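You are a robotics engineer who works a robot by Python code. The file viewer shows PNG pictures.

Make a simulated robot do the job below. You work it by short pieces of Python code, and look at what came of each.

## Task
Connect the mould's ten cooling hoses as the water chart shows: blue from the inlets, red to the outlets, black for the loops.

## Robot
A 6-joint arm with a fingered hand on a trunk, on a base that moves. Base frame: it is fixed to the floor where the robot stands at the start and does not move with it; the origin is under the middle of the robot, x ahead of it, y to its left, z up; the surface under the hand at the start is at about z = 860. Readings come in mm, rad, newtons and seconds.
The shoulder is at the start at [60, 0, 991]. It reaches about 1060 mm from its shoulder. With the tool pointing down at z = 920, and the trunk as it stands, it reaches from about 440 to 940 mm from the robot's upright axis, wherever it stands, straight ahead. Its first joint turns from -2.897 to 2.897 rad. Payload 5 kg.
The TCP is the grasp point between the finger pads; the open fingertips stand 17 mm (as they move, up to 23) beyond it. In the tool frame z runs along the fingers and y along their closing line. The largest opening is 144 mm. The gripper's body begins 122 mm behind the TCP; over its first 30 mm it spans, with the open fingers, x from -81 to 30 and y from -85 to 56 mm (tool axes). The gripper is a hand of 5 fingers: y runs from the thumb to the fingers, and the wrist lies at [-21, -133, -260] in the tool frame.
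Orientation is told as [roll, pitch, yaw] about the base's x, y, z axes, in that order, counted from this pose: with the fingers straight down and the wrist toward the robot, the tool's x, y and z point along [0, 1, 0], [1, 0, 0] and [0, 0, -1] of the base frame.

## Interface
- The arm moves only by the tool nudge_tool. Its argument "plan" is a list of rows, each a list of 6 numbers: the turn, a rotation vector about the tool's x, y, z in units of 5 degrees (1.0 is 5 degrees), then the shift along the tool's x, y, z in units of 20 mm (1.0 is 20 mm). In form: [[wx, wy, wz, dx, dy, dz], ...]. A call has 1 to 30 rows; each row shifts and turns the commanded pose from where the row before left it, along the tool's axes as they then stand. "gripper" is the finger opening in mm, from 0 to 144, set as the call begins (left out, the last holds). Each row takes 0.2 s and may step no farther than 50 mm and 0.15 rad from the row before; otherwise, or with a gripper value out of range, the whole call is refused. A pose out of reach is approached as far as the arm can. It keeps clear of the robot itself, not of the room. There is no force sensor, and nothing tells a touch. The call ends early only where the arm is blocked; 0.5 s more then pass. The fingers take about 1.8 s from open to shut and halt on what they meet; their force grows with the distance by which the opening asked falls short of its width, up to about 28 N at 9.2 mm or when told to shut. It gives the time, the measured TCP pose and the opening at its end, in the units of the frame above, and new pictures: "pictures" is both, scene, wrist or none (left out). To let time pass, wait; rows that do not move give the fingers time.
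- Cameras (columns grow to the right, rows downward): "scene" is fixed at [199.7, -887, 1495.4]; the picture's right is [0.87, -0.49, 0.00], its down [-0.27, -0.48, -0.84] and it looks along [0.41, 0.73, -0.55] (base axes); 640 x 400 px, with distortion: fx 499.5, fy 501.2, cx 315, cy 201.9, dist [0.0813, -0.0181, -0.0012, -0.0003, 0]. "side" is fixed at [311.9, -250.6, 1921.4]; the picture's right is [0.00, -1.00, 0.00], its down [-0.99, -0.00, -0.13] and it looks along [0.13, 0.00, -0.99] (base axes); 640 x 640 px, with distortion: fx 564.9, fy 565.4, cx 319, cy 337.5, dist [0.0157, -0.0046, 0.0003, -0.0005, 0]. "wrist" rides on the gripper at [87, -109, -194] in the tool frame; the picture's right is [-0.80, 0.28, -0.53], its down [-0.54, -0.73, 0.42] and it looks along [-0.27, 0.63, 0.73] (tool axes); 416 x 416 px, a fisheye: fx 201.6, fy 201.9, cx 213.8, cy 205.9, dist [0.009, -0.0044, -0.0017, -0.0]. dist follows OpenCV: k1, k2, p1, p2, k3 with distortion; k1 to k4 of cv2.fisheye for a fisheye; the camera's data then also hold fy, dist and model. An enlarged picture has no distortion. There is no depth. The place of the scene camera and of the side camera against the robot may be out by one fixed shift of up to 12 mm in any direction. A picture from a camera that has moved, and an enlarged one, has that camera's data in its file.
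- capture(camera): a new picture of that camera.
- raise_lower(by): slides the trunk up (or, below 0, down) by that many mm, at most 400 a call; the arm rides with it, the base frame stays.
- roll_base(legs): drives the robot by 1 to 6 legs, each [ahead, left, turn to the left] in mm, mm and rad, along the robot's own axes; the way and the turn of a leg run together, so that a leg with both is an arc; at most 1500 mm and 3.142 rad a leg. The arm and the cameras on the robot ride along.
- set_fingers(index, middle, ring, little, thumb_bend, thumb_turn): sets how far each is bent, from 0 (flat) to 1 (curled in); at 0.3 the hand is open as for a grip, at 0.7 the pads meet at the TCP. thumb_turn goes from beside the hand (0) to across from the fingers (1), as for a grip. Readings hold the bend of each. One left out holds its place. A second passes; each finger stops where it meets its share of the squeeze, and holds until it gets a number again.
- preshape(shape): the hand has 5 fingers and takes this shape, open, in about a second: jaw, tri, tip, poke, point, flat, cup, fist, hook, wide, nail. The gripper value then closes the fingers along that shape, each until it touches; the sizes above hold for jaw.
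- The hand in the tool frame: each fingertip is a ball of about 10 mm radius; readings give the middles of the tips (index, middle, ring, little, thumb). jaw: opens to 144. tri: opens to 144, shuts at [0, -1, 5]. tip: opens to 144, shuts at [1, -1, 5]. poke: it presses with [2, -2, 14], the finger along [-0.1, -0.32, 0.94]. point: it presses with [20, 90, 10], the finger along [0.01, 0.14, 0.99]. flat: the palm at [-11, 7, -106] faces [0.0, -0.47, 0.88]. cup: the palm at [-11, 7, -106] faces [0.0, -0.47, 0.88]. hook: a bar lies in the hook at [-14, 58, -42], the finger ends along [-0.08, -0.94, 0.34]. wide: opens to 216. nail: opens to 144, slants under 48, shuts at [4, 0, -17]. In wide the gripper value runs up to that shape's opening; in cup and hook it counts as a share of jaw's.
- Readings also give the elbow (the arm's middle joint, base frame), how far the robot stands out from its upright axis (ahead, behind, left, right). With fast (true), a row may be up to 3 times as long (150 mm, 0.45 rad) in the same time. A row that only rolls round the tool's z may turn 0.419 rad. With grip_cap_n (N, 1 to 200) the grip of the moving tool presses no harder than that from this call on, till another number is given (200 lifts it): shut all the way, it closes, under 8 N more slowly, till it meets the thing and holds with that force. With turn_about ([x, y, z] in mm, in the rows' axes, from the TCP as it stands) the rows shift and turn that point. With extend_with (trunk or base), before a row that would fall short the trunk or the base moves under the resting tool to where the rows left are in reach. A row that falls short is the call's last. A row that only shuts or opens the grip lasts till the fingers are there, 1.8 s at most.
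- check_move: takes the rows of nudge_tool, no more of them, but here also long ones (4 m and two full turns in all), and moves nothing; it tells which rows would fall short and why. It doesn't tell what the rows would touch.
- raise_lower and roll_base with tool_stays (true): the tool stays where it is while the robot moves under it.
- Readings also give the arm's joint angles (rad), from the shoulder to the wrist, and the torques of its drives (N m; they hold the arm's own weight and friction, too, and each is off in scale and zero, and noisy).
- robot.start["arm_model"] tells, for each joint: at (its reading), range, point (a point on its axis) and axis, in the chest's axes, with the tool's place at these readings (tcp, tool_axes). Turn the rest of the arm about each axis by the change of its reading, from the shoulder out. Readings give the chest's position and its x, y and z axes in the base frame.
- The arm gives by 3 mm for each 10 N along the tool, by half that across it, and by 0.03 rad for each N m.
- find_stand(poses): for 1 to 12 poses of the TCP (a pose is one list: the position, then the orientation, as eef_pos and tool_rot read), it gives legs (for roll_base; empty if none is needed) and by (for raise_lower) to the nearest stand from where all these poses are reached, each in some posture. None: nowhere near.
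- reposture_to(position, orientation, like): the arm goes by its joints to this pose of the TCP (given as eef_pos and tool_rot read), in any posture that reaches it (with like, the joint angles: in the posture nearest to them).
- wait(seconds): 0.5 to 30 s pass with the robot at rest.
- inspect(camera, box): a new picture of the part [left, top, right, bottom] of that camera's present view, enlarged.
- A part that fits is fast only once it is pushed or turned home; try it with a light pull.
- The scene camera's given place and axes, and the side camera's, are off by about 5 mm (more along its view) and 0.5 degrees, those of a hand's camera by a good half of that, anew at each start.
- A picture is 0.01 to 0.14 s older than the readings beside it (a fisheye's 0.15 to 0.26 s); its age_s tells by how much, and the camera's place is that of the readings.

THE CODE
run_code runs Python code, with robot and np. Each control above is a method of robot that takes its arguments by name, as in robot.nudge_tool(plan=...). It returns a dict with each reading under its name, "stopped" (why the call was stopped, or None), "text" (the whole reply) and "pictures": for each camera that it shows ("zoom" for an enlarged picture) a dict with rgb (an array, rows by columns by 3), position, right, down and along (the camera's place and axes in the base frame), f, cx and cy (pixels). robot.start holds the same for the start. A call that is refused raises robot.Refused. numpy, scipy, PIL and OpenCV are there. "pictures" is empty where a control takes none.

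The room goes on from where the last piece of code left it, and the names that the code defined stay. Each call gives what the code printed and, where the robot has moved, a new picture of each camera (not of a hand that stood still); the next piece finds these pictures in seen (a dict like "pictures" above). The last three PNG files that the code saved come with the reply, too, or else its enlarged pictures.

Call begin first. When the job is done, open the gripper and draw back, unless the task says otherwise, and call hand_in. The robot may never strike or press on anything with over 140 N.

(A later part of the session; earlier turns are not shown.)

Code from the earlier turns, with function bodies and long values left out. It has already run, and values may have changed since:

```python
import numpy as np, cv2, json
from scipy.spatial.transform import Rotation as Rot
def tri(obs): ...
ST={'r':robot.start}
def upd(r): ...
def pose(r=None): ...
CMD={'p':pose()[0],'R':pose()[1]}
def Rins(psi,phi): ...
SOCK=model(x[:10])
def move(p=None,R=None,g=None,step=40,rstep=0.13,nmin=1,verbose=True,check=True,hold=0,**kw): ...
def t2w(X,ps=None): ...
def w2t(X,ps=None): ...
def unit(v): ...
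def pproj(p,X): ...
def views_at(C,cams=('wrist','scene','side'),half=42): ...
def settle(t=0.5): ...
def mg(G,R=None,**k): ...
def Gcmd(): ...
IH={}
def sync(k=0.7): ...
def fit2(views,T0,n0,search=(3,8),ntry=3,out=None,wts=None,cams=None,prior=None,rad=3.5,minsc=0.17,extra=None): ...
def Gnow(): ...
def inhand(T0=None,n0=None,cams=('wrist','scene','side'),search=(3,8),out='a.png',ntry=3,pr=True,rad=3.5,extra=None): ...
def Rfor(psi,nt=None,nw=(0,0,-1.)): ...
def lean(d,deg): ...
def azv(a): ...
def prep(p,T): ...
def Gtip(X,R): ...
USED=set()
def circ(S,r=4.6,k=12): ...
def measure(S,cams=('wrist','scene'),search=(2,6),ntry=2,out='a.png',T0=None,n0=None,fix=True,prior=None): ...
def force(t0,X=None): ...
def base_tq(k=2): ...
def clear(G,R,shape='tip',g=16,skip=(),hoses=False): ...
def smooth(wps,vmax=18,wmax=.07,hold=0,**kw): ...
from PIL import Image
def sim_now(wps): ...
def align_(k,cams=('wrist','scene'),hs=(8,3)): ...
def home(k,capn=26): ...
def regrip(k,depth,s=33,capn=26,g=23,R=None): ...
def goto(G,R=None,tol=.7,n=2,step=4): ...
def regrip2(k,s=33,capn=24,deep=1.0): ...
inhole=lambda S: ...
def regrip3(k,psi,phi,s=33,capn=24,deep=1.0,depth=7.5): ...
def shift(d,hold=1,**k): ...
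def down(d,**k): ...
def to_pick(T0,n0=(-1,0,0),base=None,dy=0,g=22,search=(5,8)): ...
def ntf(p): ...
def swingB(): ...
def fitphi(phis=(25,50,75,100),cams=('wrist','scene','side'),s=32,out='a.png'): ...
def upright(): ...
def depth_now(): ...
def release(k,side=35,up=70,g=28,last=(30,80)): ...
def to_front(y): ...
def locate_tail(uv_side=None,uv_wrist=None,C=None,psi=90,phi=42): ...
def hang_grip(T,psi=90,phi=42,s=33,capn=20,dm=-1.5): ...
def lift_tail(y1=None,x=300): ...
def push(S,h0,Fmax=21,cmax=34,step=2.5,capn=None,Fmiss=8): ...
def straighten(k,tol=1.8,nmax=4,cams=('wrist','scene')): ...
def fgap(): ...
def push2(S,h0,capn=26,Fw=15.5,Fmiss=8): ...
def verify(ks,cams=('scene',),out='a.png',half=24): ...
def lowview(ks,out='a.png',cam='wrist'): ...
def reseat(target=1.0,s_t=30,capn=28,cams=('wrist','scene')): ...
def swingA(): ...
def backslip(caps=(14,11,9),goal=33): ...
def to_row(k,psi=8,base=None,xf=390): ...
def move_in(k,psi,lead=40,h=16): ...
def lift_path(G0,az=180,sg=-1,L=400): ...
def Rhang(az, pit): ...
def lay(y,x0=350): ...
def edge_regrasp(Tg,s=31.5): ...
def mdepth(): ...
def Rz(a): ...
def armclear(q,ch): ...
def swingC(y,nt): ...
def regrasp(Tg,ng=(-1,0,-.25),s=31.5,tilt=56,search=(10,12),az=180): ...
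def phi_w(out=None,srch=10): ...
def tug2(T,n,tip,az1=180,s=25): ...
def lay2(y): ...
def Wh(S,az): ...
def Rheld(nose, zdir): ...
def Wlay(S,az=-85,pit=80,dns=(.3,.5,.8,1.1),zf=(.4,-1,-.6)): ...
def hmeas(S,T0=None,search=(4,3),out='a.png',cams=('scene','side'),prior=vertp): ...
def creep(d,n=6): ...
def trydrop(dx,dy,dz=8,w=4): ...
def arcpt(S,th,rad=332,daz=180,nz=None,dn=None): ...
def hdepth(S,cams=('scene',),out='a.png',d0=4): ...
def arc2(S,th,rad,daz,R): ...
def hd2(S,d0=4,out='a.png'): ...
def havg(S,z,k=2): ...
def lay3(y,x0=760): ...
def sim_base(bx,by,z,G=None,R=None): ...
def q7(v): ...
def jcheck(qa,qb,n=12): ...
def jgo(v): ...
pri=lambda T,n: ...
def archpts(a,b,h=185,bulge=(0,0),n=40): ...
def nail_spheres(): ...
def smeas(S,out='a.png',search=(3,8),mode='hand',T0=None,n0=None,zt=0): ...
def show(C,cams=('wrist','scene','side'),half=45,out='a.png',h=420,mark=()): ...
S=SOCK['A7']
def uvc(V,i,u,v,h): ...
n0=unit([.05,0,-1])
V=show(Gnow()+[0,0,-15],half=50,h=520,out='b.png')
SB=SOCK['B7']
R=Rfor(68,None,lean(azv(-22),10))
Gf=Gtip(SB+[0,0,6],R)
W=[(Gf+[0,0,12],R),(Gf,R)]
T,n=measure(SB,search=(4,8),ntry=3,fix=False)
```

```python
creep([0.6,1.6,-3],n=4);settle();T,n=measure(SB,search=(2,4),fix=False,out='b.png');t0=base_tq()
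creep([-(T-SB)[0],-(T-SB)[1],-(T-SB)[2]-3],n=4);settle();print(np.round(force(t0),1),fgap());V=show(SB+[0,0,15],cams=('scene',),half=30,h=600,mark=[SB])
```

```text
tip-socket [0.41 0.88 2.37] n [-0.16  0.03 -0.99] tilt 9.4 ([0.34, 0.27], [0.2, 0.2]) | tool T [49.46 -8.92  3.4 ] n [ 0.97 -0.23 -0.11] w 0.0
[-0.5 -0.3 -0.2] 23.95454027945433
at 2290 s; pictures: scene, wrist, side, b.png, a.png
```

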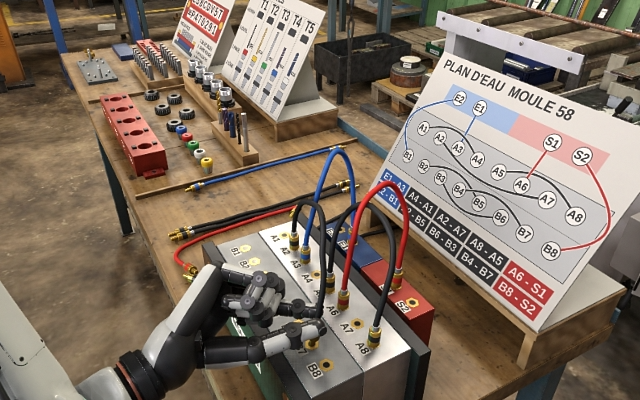

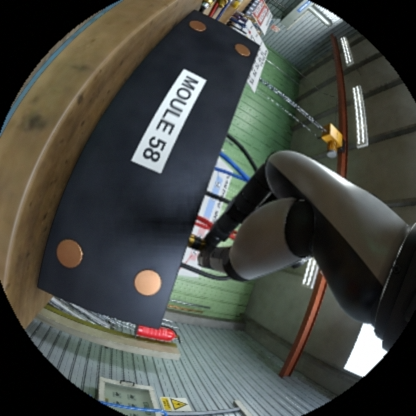

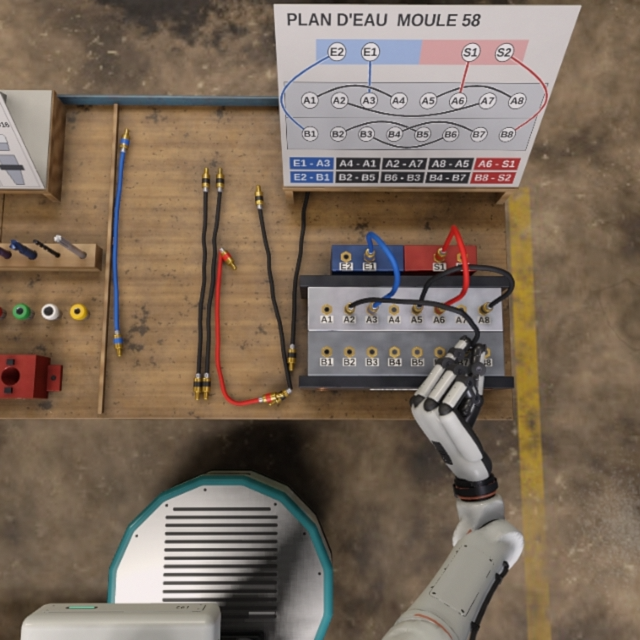

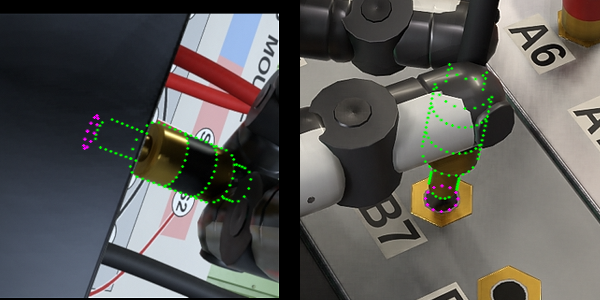

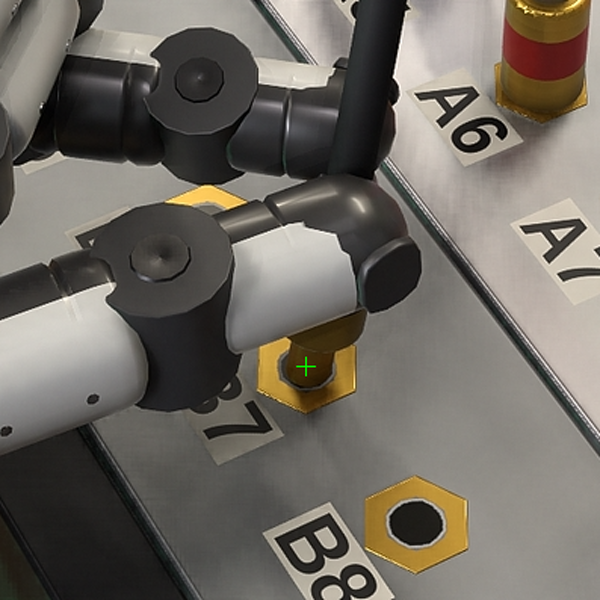

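```python
creep([0,0,-1.2],n=2)
Ry=lambda a:Rot.from_rotvec([0,np.radians(a),0]).as_matrix()
smooth([(Gcmd()+[-5,1,0.3],CMD['R']@Ry(26))],vmax=2,wmax=.025);settle();print(np.round(force(t0),1),fgap())
T,n=measure(SB,search=(3,10),ntry=3,fix=False,T0=SB+[0,0,-2],n0=[0,0,-1]);print('phi',np.degrees(np.arctan2(IH['n'][0],IH['n'][2])),mdepth())
```

```text
[-1.3  1.4 -0. ] 24.17622799363044
tip-socket [ -3.01 -10.81   0.4 ] n [-0.08 -0.33 -0.94] tilt 19.7 ([0.28, 0.15], [1.0, 1.0]) | tool T [ 36.03 -17.6   28.83] n [ 0.73 -0.51  0.46] w 0.0
phi 57.40171681948215 (np.float64(-0.9866325077188189), array([ 0.54,  0.  , -0.84]), np.float64(42.68188065952044))
at 2297 s; pictures: scene, wrist, side, a.png
```

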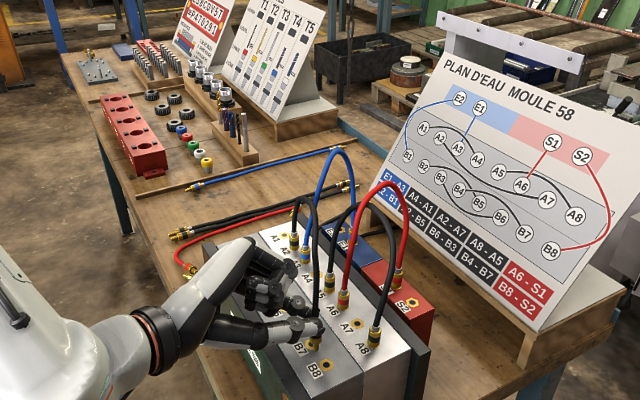

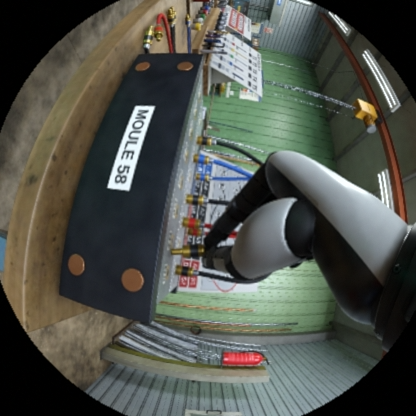

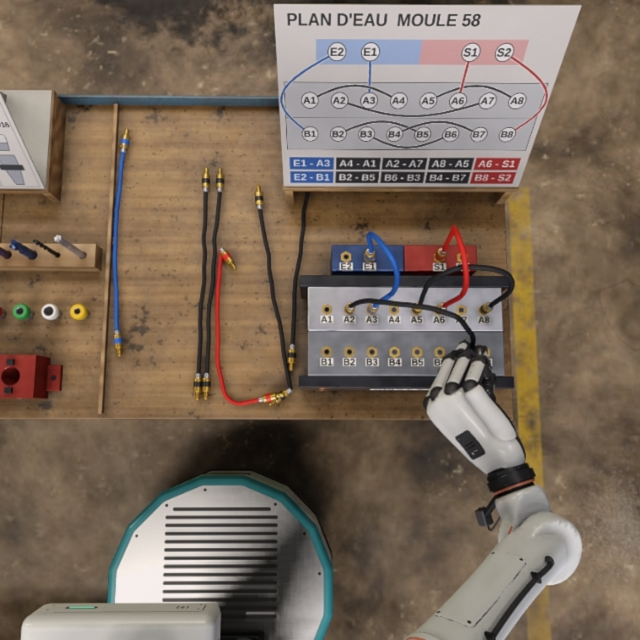

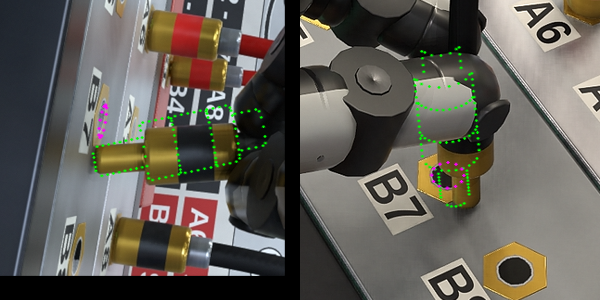

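```python
Tg=SB+[-2,-11.5,1];ng=unit(Tg-Gnow());IH['T']=w2t(Tg);IH['n']=ng@pose()[1]
mg(Gcmd()+[0,0,18],verbose=False,step=4,hold=1);settle();print(fgap())
T,n=inhand(search=(3,8),ntry=4,cams=('wrist','scene'));print(mdepth())
```

```text
25.251138588190432
tip [ 418.21 -511.69  989.5 ] n [-0.08 -0.18 -0.98] ([0.5, 0.35], [0.0, 0.1]) | tool T [ 34.64 -18.47  31.6 ] n [ 0.81 -0.38  0.44] phi 61.7 s 47.7 off [-2.05  1.14  4.79] w 0.0
(np.float64(-7.247666024430952), array([ 0.47,  0.  , -0.88]), np.float64(42.58412312764802))
at 2299 s; pictures: scene, wrist, side, a.png
```

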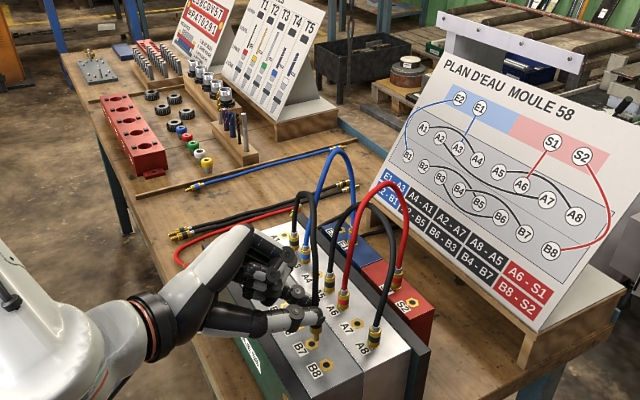

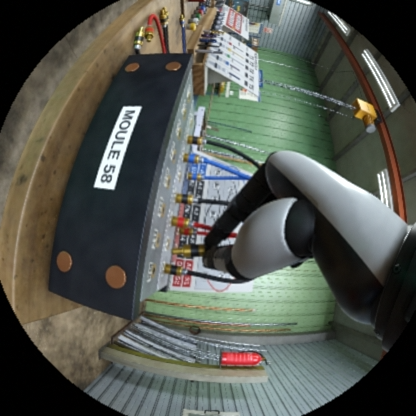

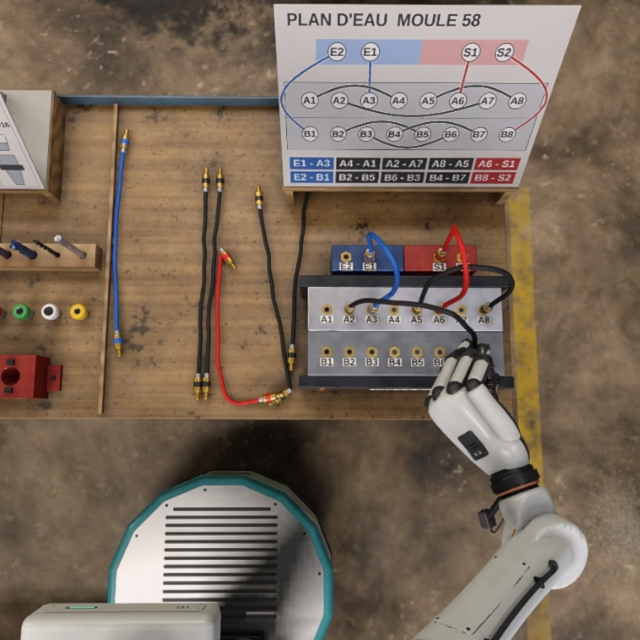

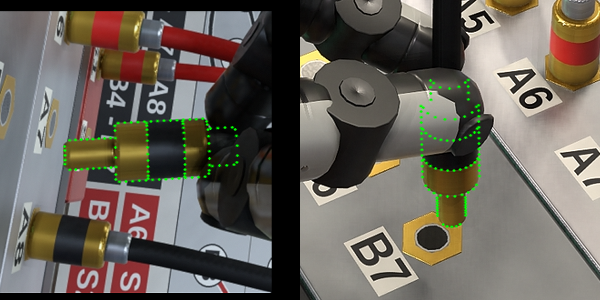

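```python
R=Rfor(76,None,lean(azv(100),8));Gf=Gtip(S+[0,0,7],R)
W=[(Gf+[-50,0,6],R),(Gf,R)];print([clear(*w,'tip',8) for w in W],clear(Gf+[0,-6,-21],R,'tip',8));assert sim_now(W);smooth(W,vmax=6,wmax=.04);settle(1);sync();print(fgap())
T,n=measure(S,search=(4,8),ntry=3,fix=False);print(mdepth())
```

```text
[{'mould': 44, 'A6': 46, 'A8': 54}, {'A6': 13, 'A8': 23, 'mould': 38}] {'A6': 6, 'A8': 12, 'mould': 17}
sim margin 0.69 s6 1.71 [ 1.06  1.09  1.04 -1.16 -1.81  0.49]
22.153103620034823
tip-socket [ 2.93 -2.02  5.31] n [ 0.11 -0.16 -0.98] tilt 11.4 ([0.55, 0.35], [0.2, 0.2]) | tool T [ 33.72 -19.51  36.51] n [ 0.76 -0.38  0.52] w 0.0
(np.float64(-7.3930819182448975), array([ 0.56,  0.  , -0.83]), np.float64(45.11299403962102))
at 2304 s; pictures: scene, wrist, side, a.png
```

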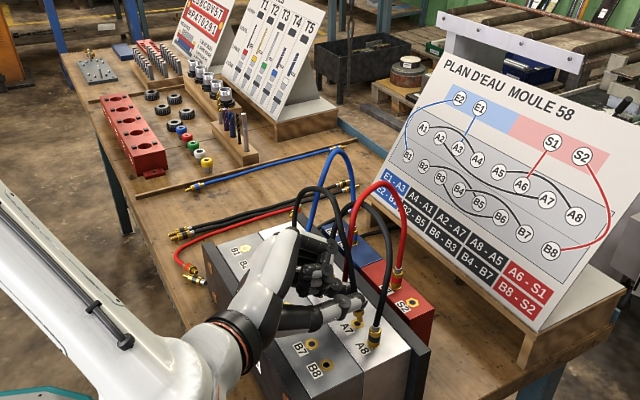

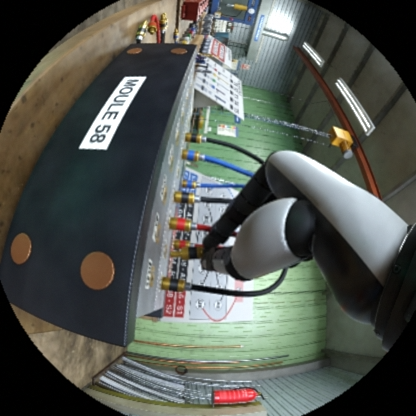

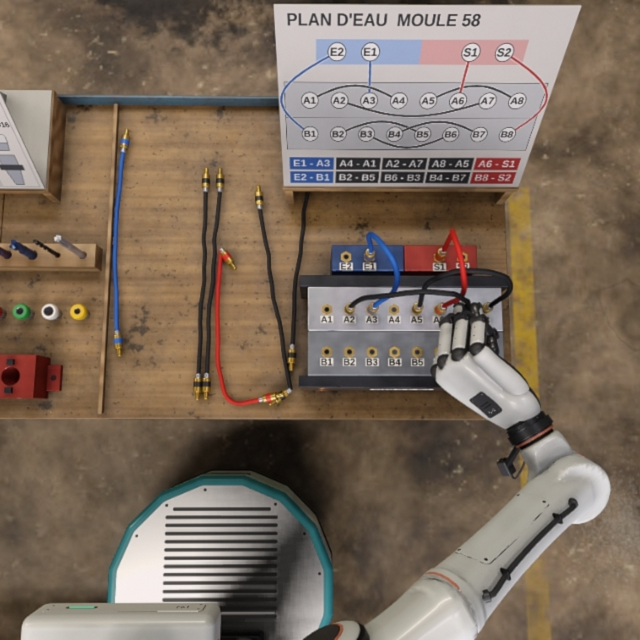

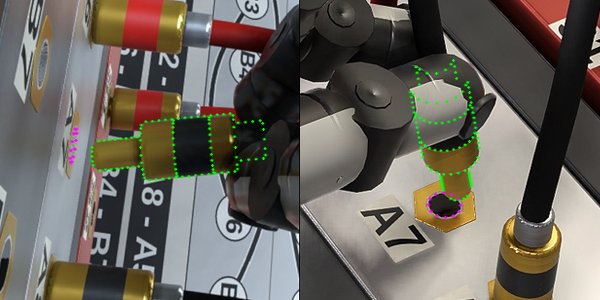

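```python
creep([-2.9,1.6,-2],n=4);settle();T,n=measure(S,search=(2,4),fix=False,out='b.png');t0=base_tq()
creep([-(T-S)[0],-(T-S)[1],-.5],n=3);creep([0,0,-(T-S)[2]-3.5],n=4);settle();print(np.round(force(t0),1),fgap());V=show(S+[0,0,15],cams=('wrist','scene'),half=30,h=600,mark=[S])
```

```text
tip-socket [1.15 0.7  2.89] n [ 0.11 -0.15 -0.98] tilt 10.9 ([0.53, 0.35], [0.1, 0.1]) | tool T [ 34.3  -20.56  36.13] n [ 0.77 -0.37  0.52] w 0.0
[-0.8 -0.   1.4] 22.153103620034823
at 2309 s; pictures: scene, wrist, side, b.png, a.png
```

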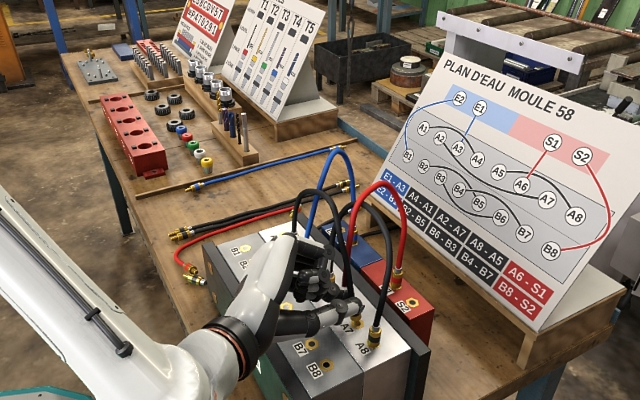

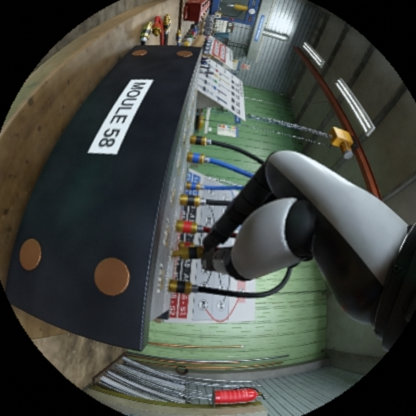

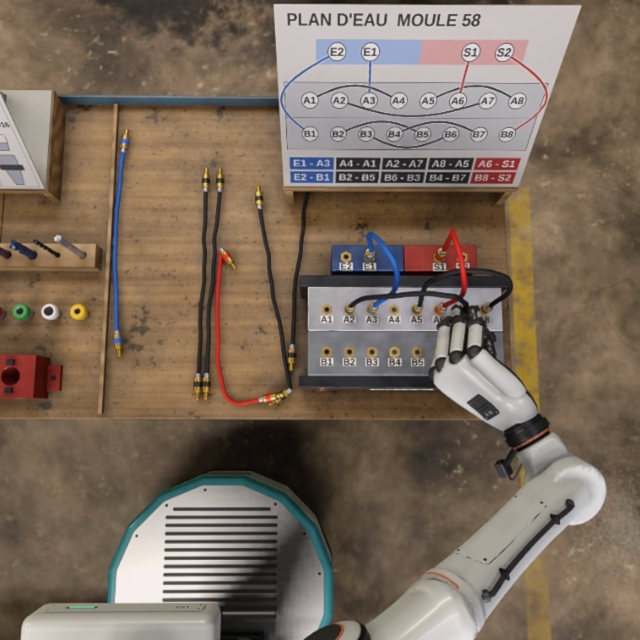

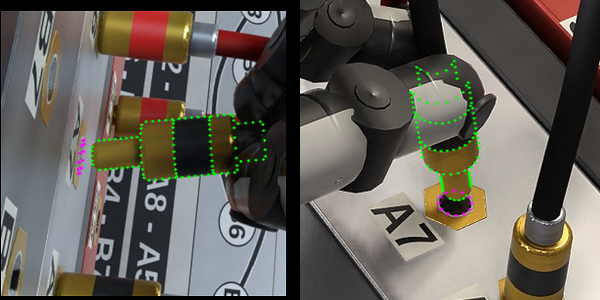

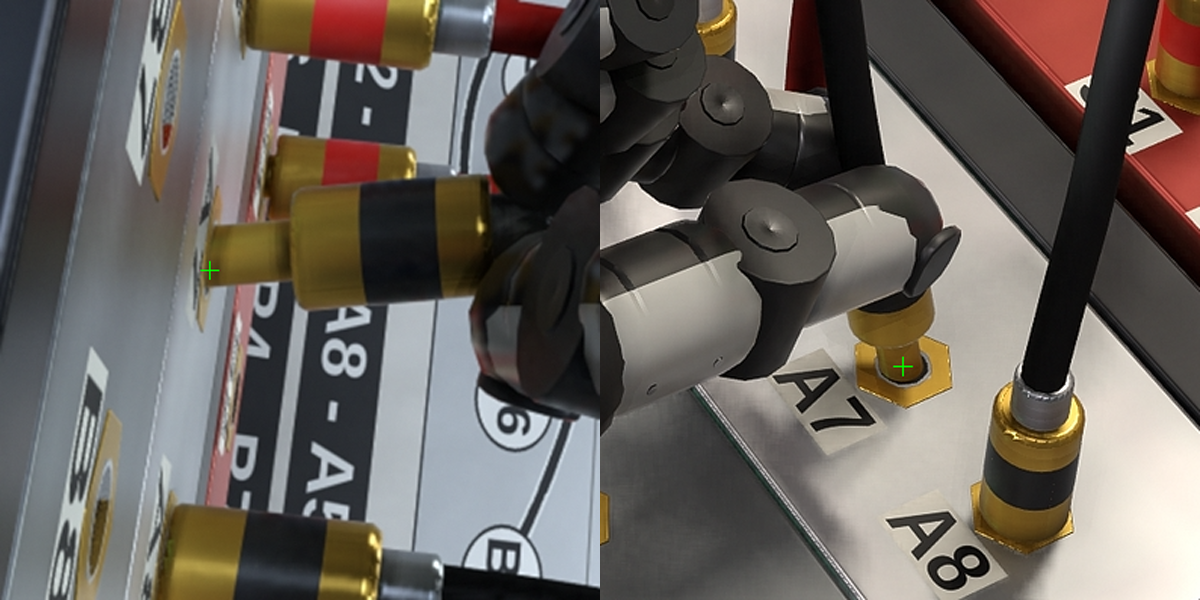

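```python
def hmeas2(S,d0=3,n0=None,out='a.png',cams=('wrist','scene')):
    n0=pose()[1]@IH['n'] if n0 is None else n0
    V=views_at(S+[0,0,14],cams,half=38)
    T,n,sc=fit2(V,S+[0,0,-d0],n0,search=(2,6),ntry=3,out=out,wts=[1]*len(V),rad=2.5,extra=circ(S),prior=inhole(S))
    IH['T']=w2t(T);IH['n']=n@pose()[1];IH['Tw']=T;IH['nw']=n
    print('tip-S',np.round(T-S,1),'top leans',np.round(-n[:2],3),sc,'gap %.1f'%fgap());return T,n
creep([0,0,-2.2],n=2)
for i in range(3):
    k=1/(3-i);creep([n[0]*46*k,n[1]*46*k,-1.0],n=4);settle(.5);print('F',np.round(force(t0),1),'G',np.round(Gnow(),1));T,n=hmeas2(S)
    if fgap()<19.5: break
```

```text
F [-1.3  0.9  5.2] G [ 478.  -496.8 1014.6]
tip-S [-0.1  0.6 -5. ] top leans [-0.08  0.1 ] ([0.47, 0.26], [0.4, 0.4]) gap 23.5
F [-0.9  1.2  5.6] G [ 479.4 -499.3 1012.9]
tip-S [ 0.   0.1 -5.8] top leans [-0.04  0.05] ([0.45, 0.25], [0.1, 0.1]) gap 23.5
F [-0.9  1.5  3.9] G [ 481.7 -502.2 1011.2]
tip-S [ 0.3  0.4 -8.4] top leans [0.04 0.02] ([0.41, 0.22], [0.4, 0.4]) gap 23.5
at 2314 s; pictures: scene, wrist, side, a.png
```

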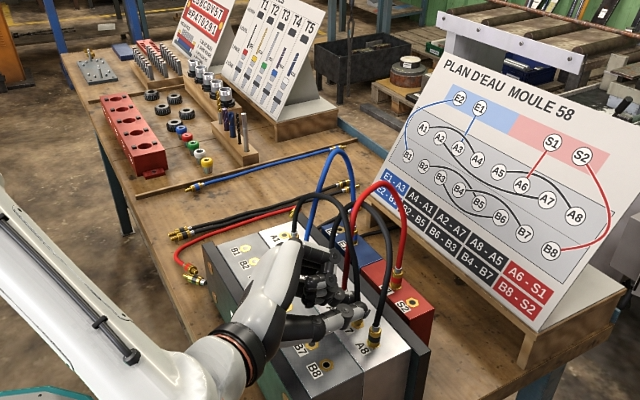

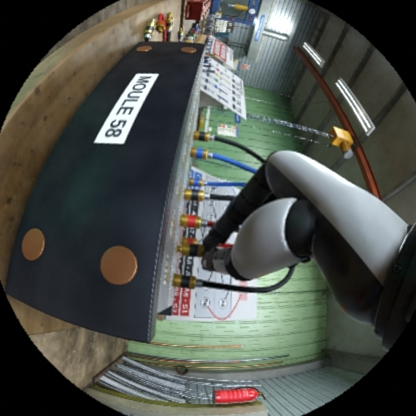

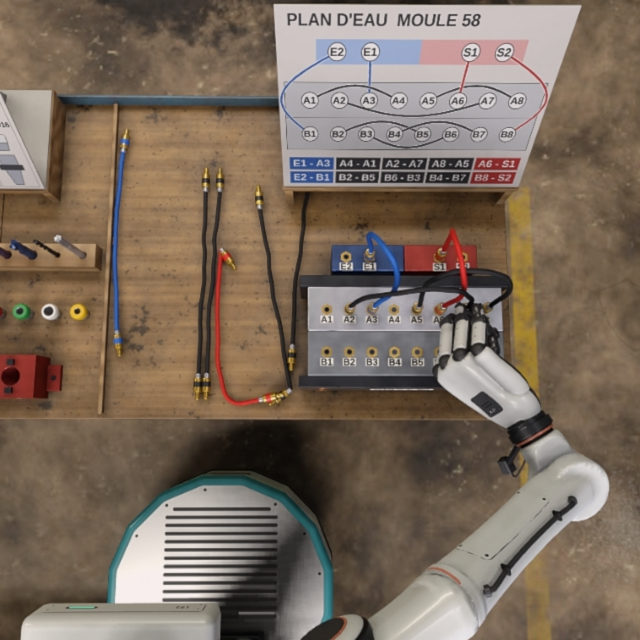

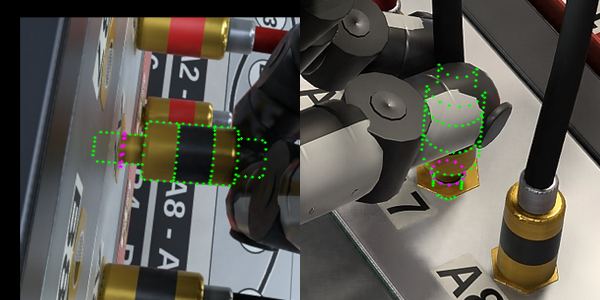

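```python
move(g=0,verbose=False,hold=2,grip_cap_n=24)
for d in ([0,0,-2.5],[0,0,-2.5],[0,0,-2.5],[0,-1,-2],[1,0,-1.5],[0,1.5,-1.5],[-1.5,0,-1.5]):
    creep(d,n=3);settle(.5);F=force(t0);print('F',np.round(F,1),'G',np.round(Gnow(),1));T,n=hmeas2(S,d0=11,n0=[0,0,-1])
    if F[2]>19 or S[2]-T[2]>13.3 or fgap()<19.5: break
V=show(S+[0,0,15],cams=('wrist','scene'),half=30,h=600,mark=[S],out='b.png')
```

```text
F [-0.8  1.2  6.5] G [ 482.8 -502.6 1010.5]
tip-S [-0.3  0.9 -9.7] top leans [0.03 0.  ] ([0.41, 0.15], [0.2, 0.2]) gap 23.5
F [-0.3  1.3  8.1] G [ 482.8 -502.4 1010.3]
tip-S [ -0.4   0.8 -10.4] top leans [0.07 0.01] ([0.39, 0.16], [0.2, 0.2]) gap 23.5
F [-0.3  1.2 10. ] G [ 482.4 -502.6 1008.9]
tip-S [ -0.6   0.4 -10.4] top leans [ 0.08 -0.01] ([0.37, 0.16], [0.0, 0.0]) gap 23.5
F [-0.3  2.  11.9] G [ 483.1 -505.7 1007.9]
tip-S [ -1.4   0.6 -12.1] top leans [0.12 0.  ] ([0.36, 0.13], [0.0, 0.0]) gap 22.4
F [-1.3  1.5 12.5] G [ 484.5 -503.8 1007.6]
tip-S [ -0.4   0.7 -10.6] top leans [0.09 0.01] ([0.32, 0.09], [0.0, 0.0]) gap 22.4
F [-0.7  1.8 14.3] G [ 483.  -501.  1006.8]
tip-S [ -0.8   0.3 -11.5] top leans [0.09 0.04] ([0.34, 0.12], [0.0, 0.0]) gap 23.2
F [-0.8  1.9 11.5] G [ 482.4 -499.8 1003.8]
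tip-S [  0.1   0.5 -13.6] top leans [0.01 0.01] ([0.34, 0.18], [1.0, 1.0]) gap 23.2
at 2324 s; pictures: scene, wrist, side, a.png, b.png
```

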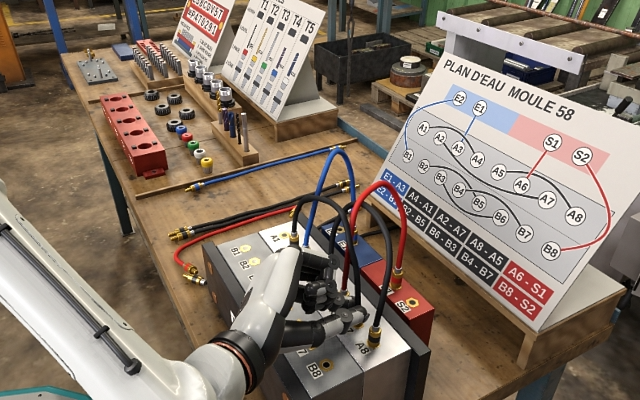

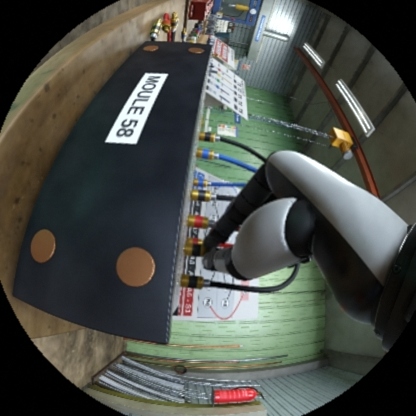

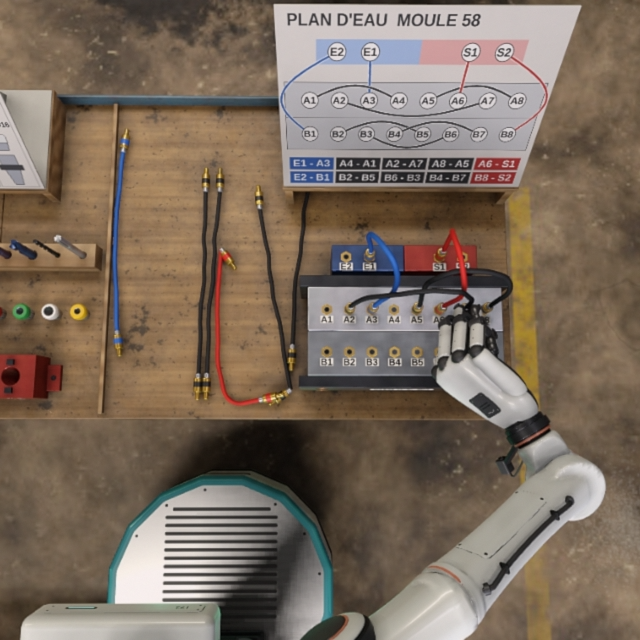

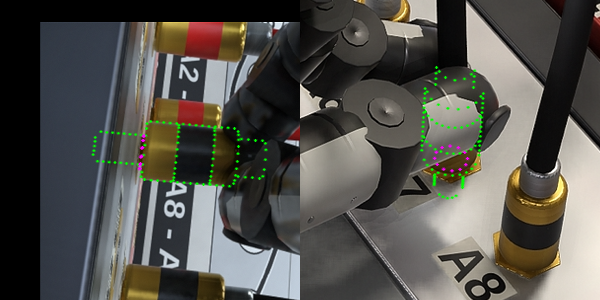

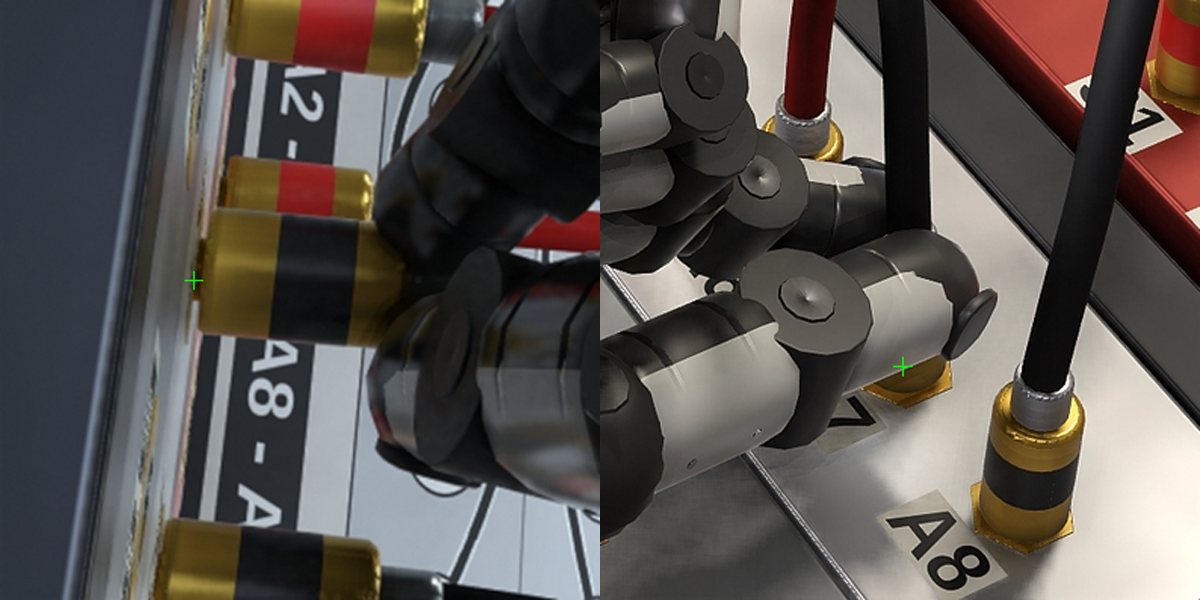

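```python
for d in ([0,0,-2],[0,-.8,-2],[0,0,-1.5]):
    creep(d,n=3);settle(.5);F=force(t0);print('F',np.round(F,1),'G',np.round(Gnow(),1))
    if F[2]>17: break
V=show(S+[0,0,8],cams=('wrist',),half=30,h=600,out='a.png')
for i in range(14):
    creep([0,0,3],n=2);settle(.5);F=force(t0);print('F',np.round(F,1),'G',np.round(Gnow(),1),'gap %.1f'%fgap())
    if F[2]<-5 or Gnow()[2]>1012: break
V=show(S+[0,0,8],cams=('wrist',),half=30,h=600,out='b.png')
```

```text
F [-0.8  2.4 12.2] G [ 482.7 -501.6 1003.3]
F [-2.3  3.4 16. ] G [ 481.6 -500.4 1002.3]
F [-2.4  3.8 17.4] G [ 481.  -500.3 1001.1]
F [-1.4  3.3 12.8] G [ 481.9 -500.2 1000.6] gap 22.6
F [-1.9  2.6  8. ] G [ 481.9 -501.4 1001.4] gap 22.1
F [-2.   1.2  3.9] G [ 480.3 -501.6 1001.7] gap 22.0
F [-2.3  1.1 -0.8] G [ 482.4 -502.1 1000.7] gap 22.3
F [-2.6  0.9 -4.6] G [ 481.7 -500.8 1002.2] gap 20.7
F [-2.6  1.4 -9. ] G [ 481.6 -503.  1004.8] gap 19.5
at 2335 s; pictures: scene, wrist, side, a.png, b.png
```

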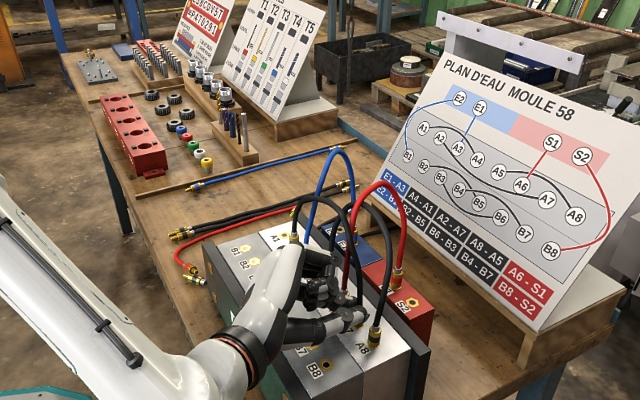

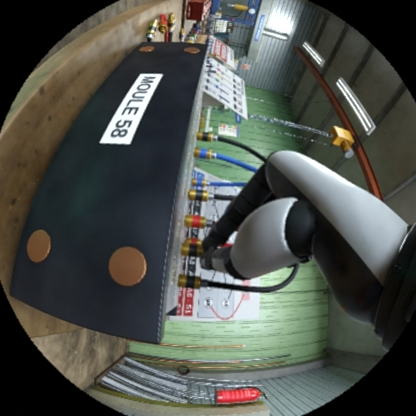

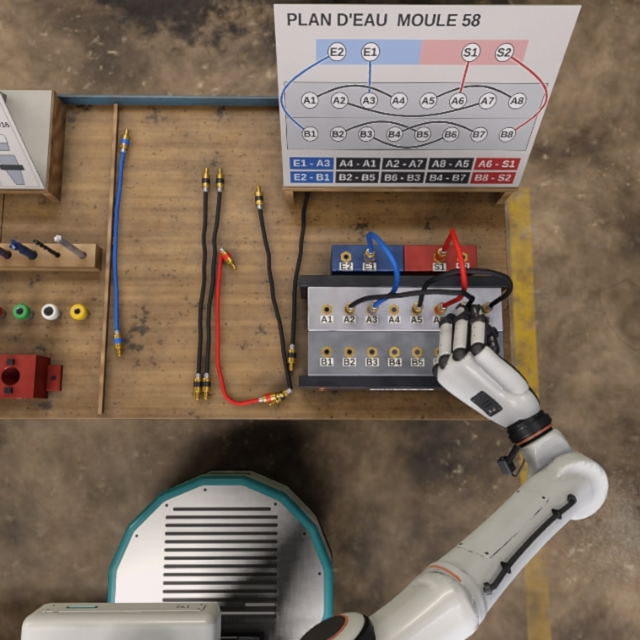

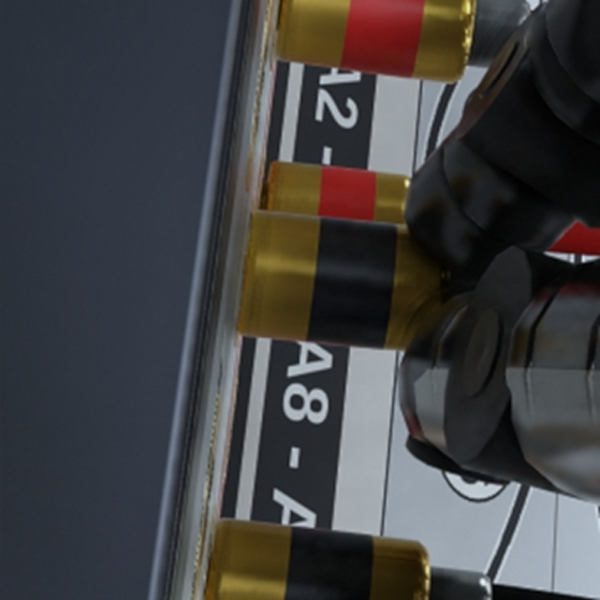

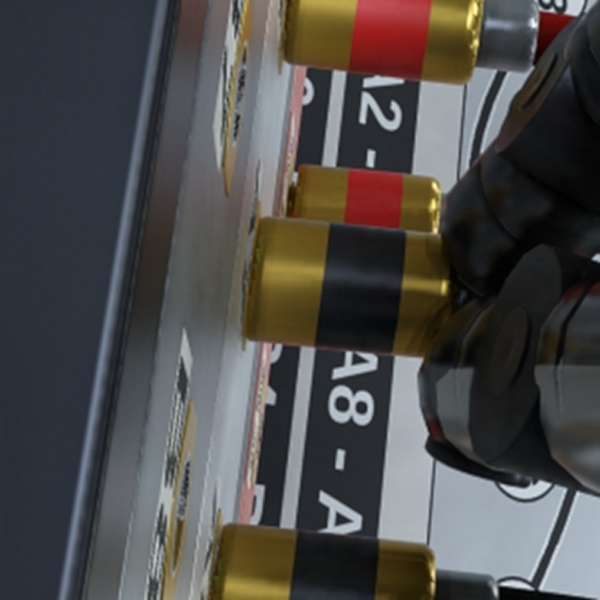

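```python
creep([0,0,-5],n=2);move(g=20,verbose=False,hold=3,grip_cap_n=200);USED.add('A7');settle();CMD['p'],CMD['R']=pose()
G=Gcmd();W=[(G+[-35,8,6],None),(G+[-90,15,14],None)];smooth(W,vmax=10,wmax=.05)
W=[([385,-380,1022],Rins(80,68))];assert sim_now(W);smooth(W,vmax=20,wmax=.05);settle()
lowview(['A2','A3','A5','A6','A7','A8','E1','S1'],out='a.png')
```

```text
sim margin 0.77 s6 1.62 [ 1.1   0.65  1.79 -1.31 -1.62 -0.14]
cam [ 155.25 -455.23 1013.66]
at 2343 s; pictures: scene, wrist, side, a.png
```

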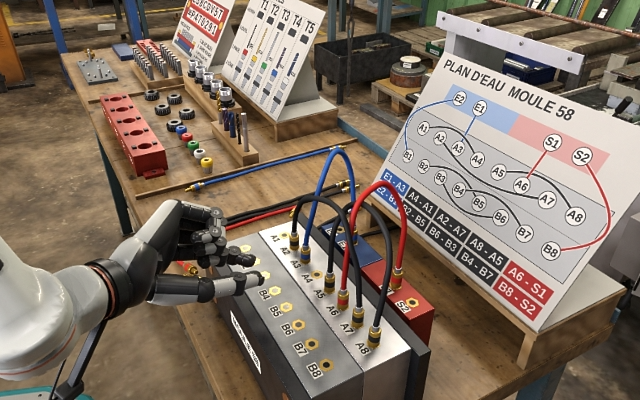

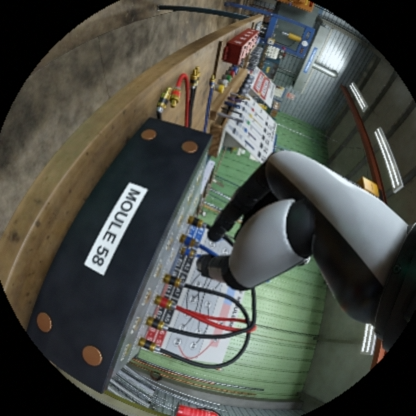

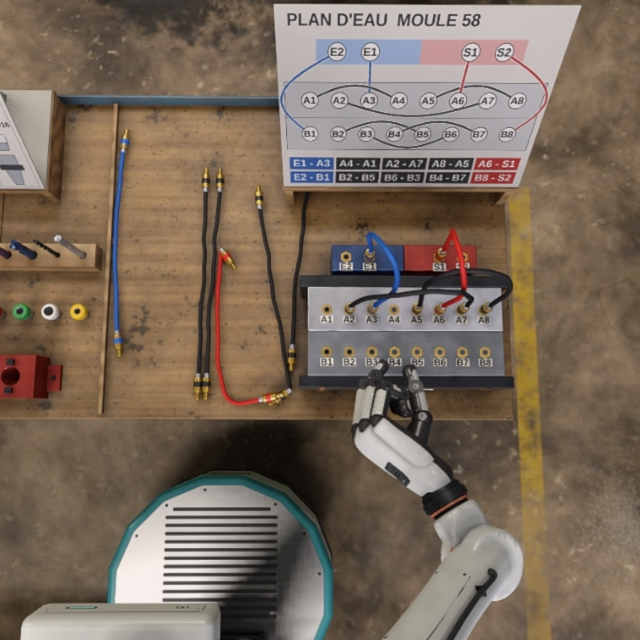

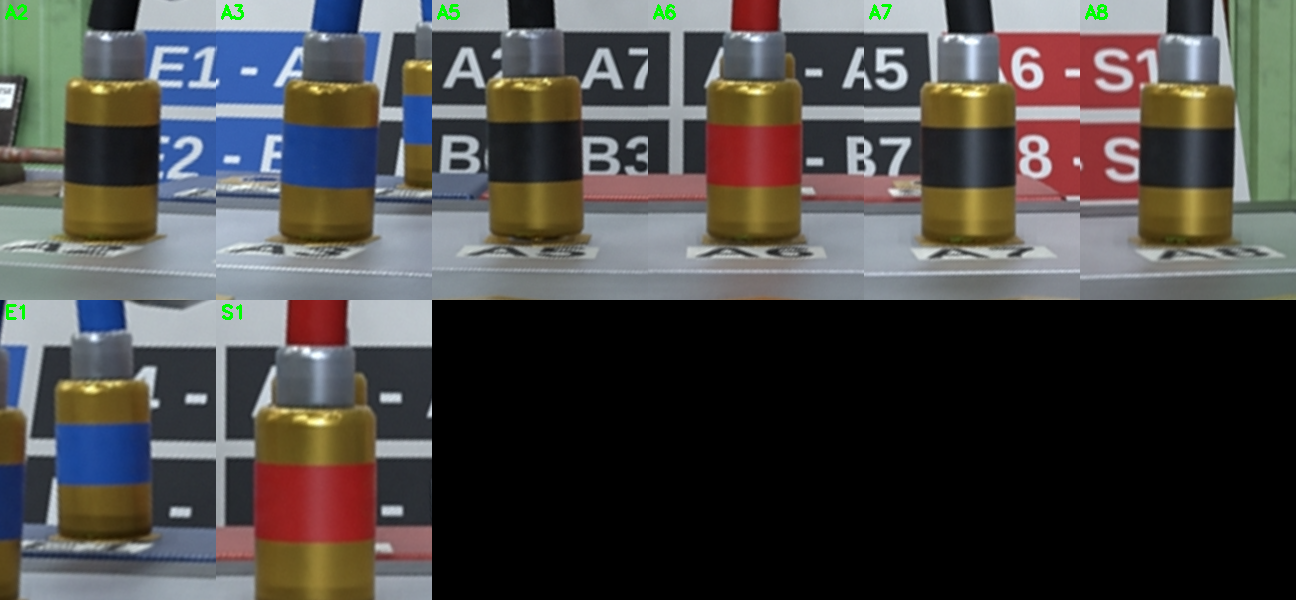

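```python
def to_ferrule(k,psi=85,phi=68,h=33.5,g=20,lead=45,dm=0):
    S=SOCK[k];R=Rins(psi,phi);m=azv(psi+90);G=S+[0,0,h]+R[:,1]*.8-m*dm
    W=[(G+m*lead+[0,0,4],R),(G+m*10,R)];print(clear(G,R,'tip',g,skip=(k,)));assert sim_now(W+[(G,R)]);smooth(W,vmax=15,wmax=.05,gripper=g,grip_cap_n=200);settle();sync()
    e=goto(G,R,step=3);settle();f=ST['r']['fingertips']
    V=show(S+[0,0,26],half=32,h=480,mark=[t2w(f[0]),t2w(f[4])]);print('err',e,Gnow()-S);return V
V=to_ferrule('A5')
```

```text
{'A6': 4, 'mould': 23, 'A3': 29}
sim margin 0.95 s6 1.66 [ 0.99  0.94  1.3  -1.32 -1.66  0.08]
err [-0.71  0.26  0.14] [ 0.68  0.63 33.46]
at 2349 s; pictures: scene, wrist, side, a.png
```

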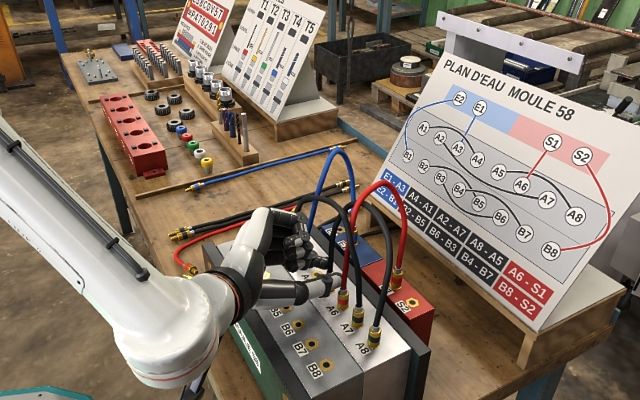

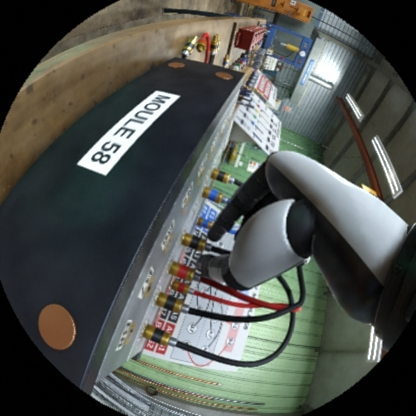

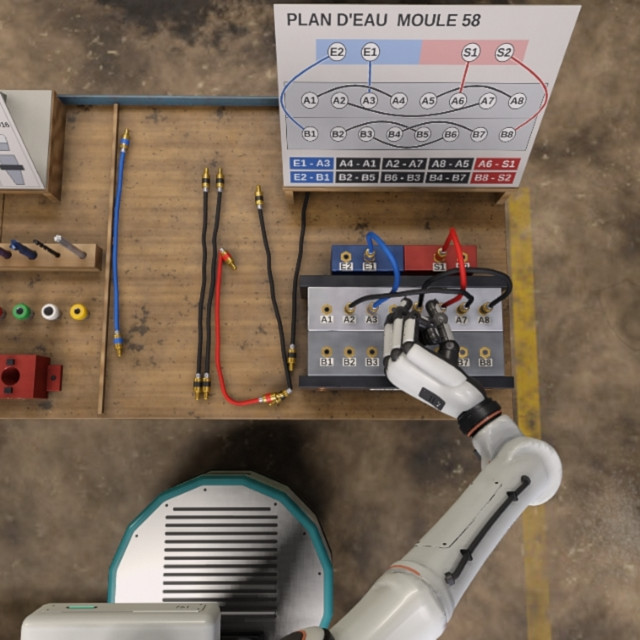

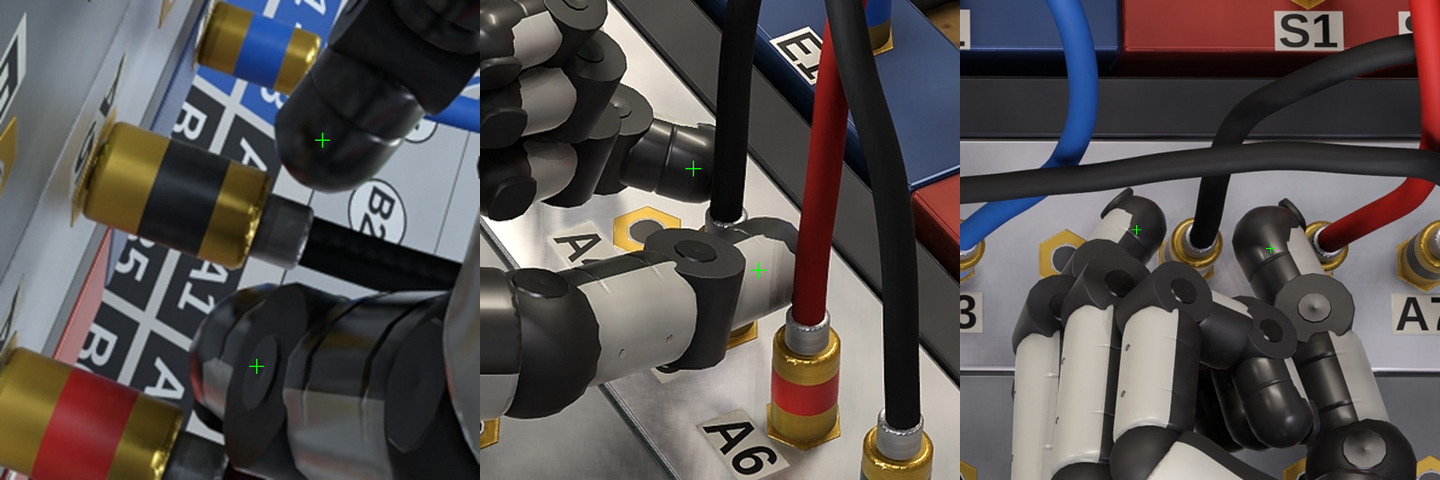

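```python
def gapimg(k,cam='wrist'):
    S=SOCK[k];p=views_at(S+[0,0,10],(cam,),half=26)[0];prep(p,S);o=np.array(p['position']);v=unit(S-o);r=unit(np.cross(v,[0,0,1.]));u=np.cross(r,v)
    a,b=np.meshgrid(np.linspace(-16,16,320),np.linspace(28,-10,380));X=S+a[...,None]*r+b[...,None]*u;uv=pproj(p,X.reshape(-1,3)).reshape(380,320,2).astype(np.float32)
    return cv2.remap(p['rgb'],uv[...,0],uv[...,1],cv2.INTER_CUBIC)
def press_home(k,Fmax=21,Fpull=7,capn=24,close=True,t0=None):
    ims=[gapimg(k)];S=SOCK[k];IH['T']=w2t(S+[0,0,20])
    if t0 is None: t0=base_tq()
    if close: move(g=0,verbose=False,hold=2,grip_cap_n=6);move(g=0,verbose=False,hold=2,grip_cap_n=capn)
    log=[];z0=Gnow()[2]
    for i in range(14):
        creep([0,0,-3 if i<4 else -2],n=2);upd(robot.nudge_tool(plan=[[0]*6]));F=force(t0);log.append('%.0f/%.1f/g%.0f'%(F[2],Gnow()[2]-S[2],fgap()))
        if F[2]>Fmax or Gnow()[2]-S[2]<22: break
    settle();ims.append(gapimg(k));log.append('UP')
    for i in range(16):
        creep([0,0,4 if F[2]>6 else 2.5],n=2);upd(robot.nudge_tool(plan=[[0]*6]));F=force(t0);log.append('%.0f/%.1f/g%.0f'%(F[2],Gnow()[2]-S[2],fgap()))
        if F[2]<-Fpull or Gnow()[2]-S[2]>41: break
    settle();ims.append(gapimg(k));creep([0,0,min(0,F[2]*.6)],n=2);print(' '.join(log));Image.fromarray(np.hstack(ims)).save('a.png')
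press_home('A5')
```

```text
5/32.3/g25 10/31.0/g26 14/30.9/g26 17/30.4/g26 20/29.5/g26 24/29.9/g25 UP 18/29.5/g26 11/30.1/g26 4/31.4/g25 1/31.7/g25 -4/32.5/g26 -8/32.9/g26
at 2365 s; pictures: scene, wrist, side, a.png
```

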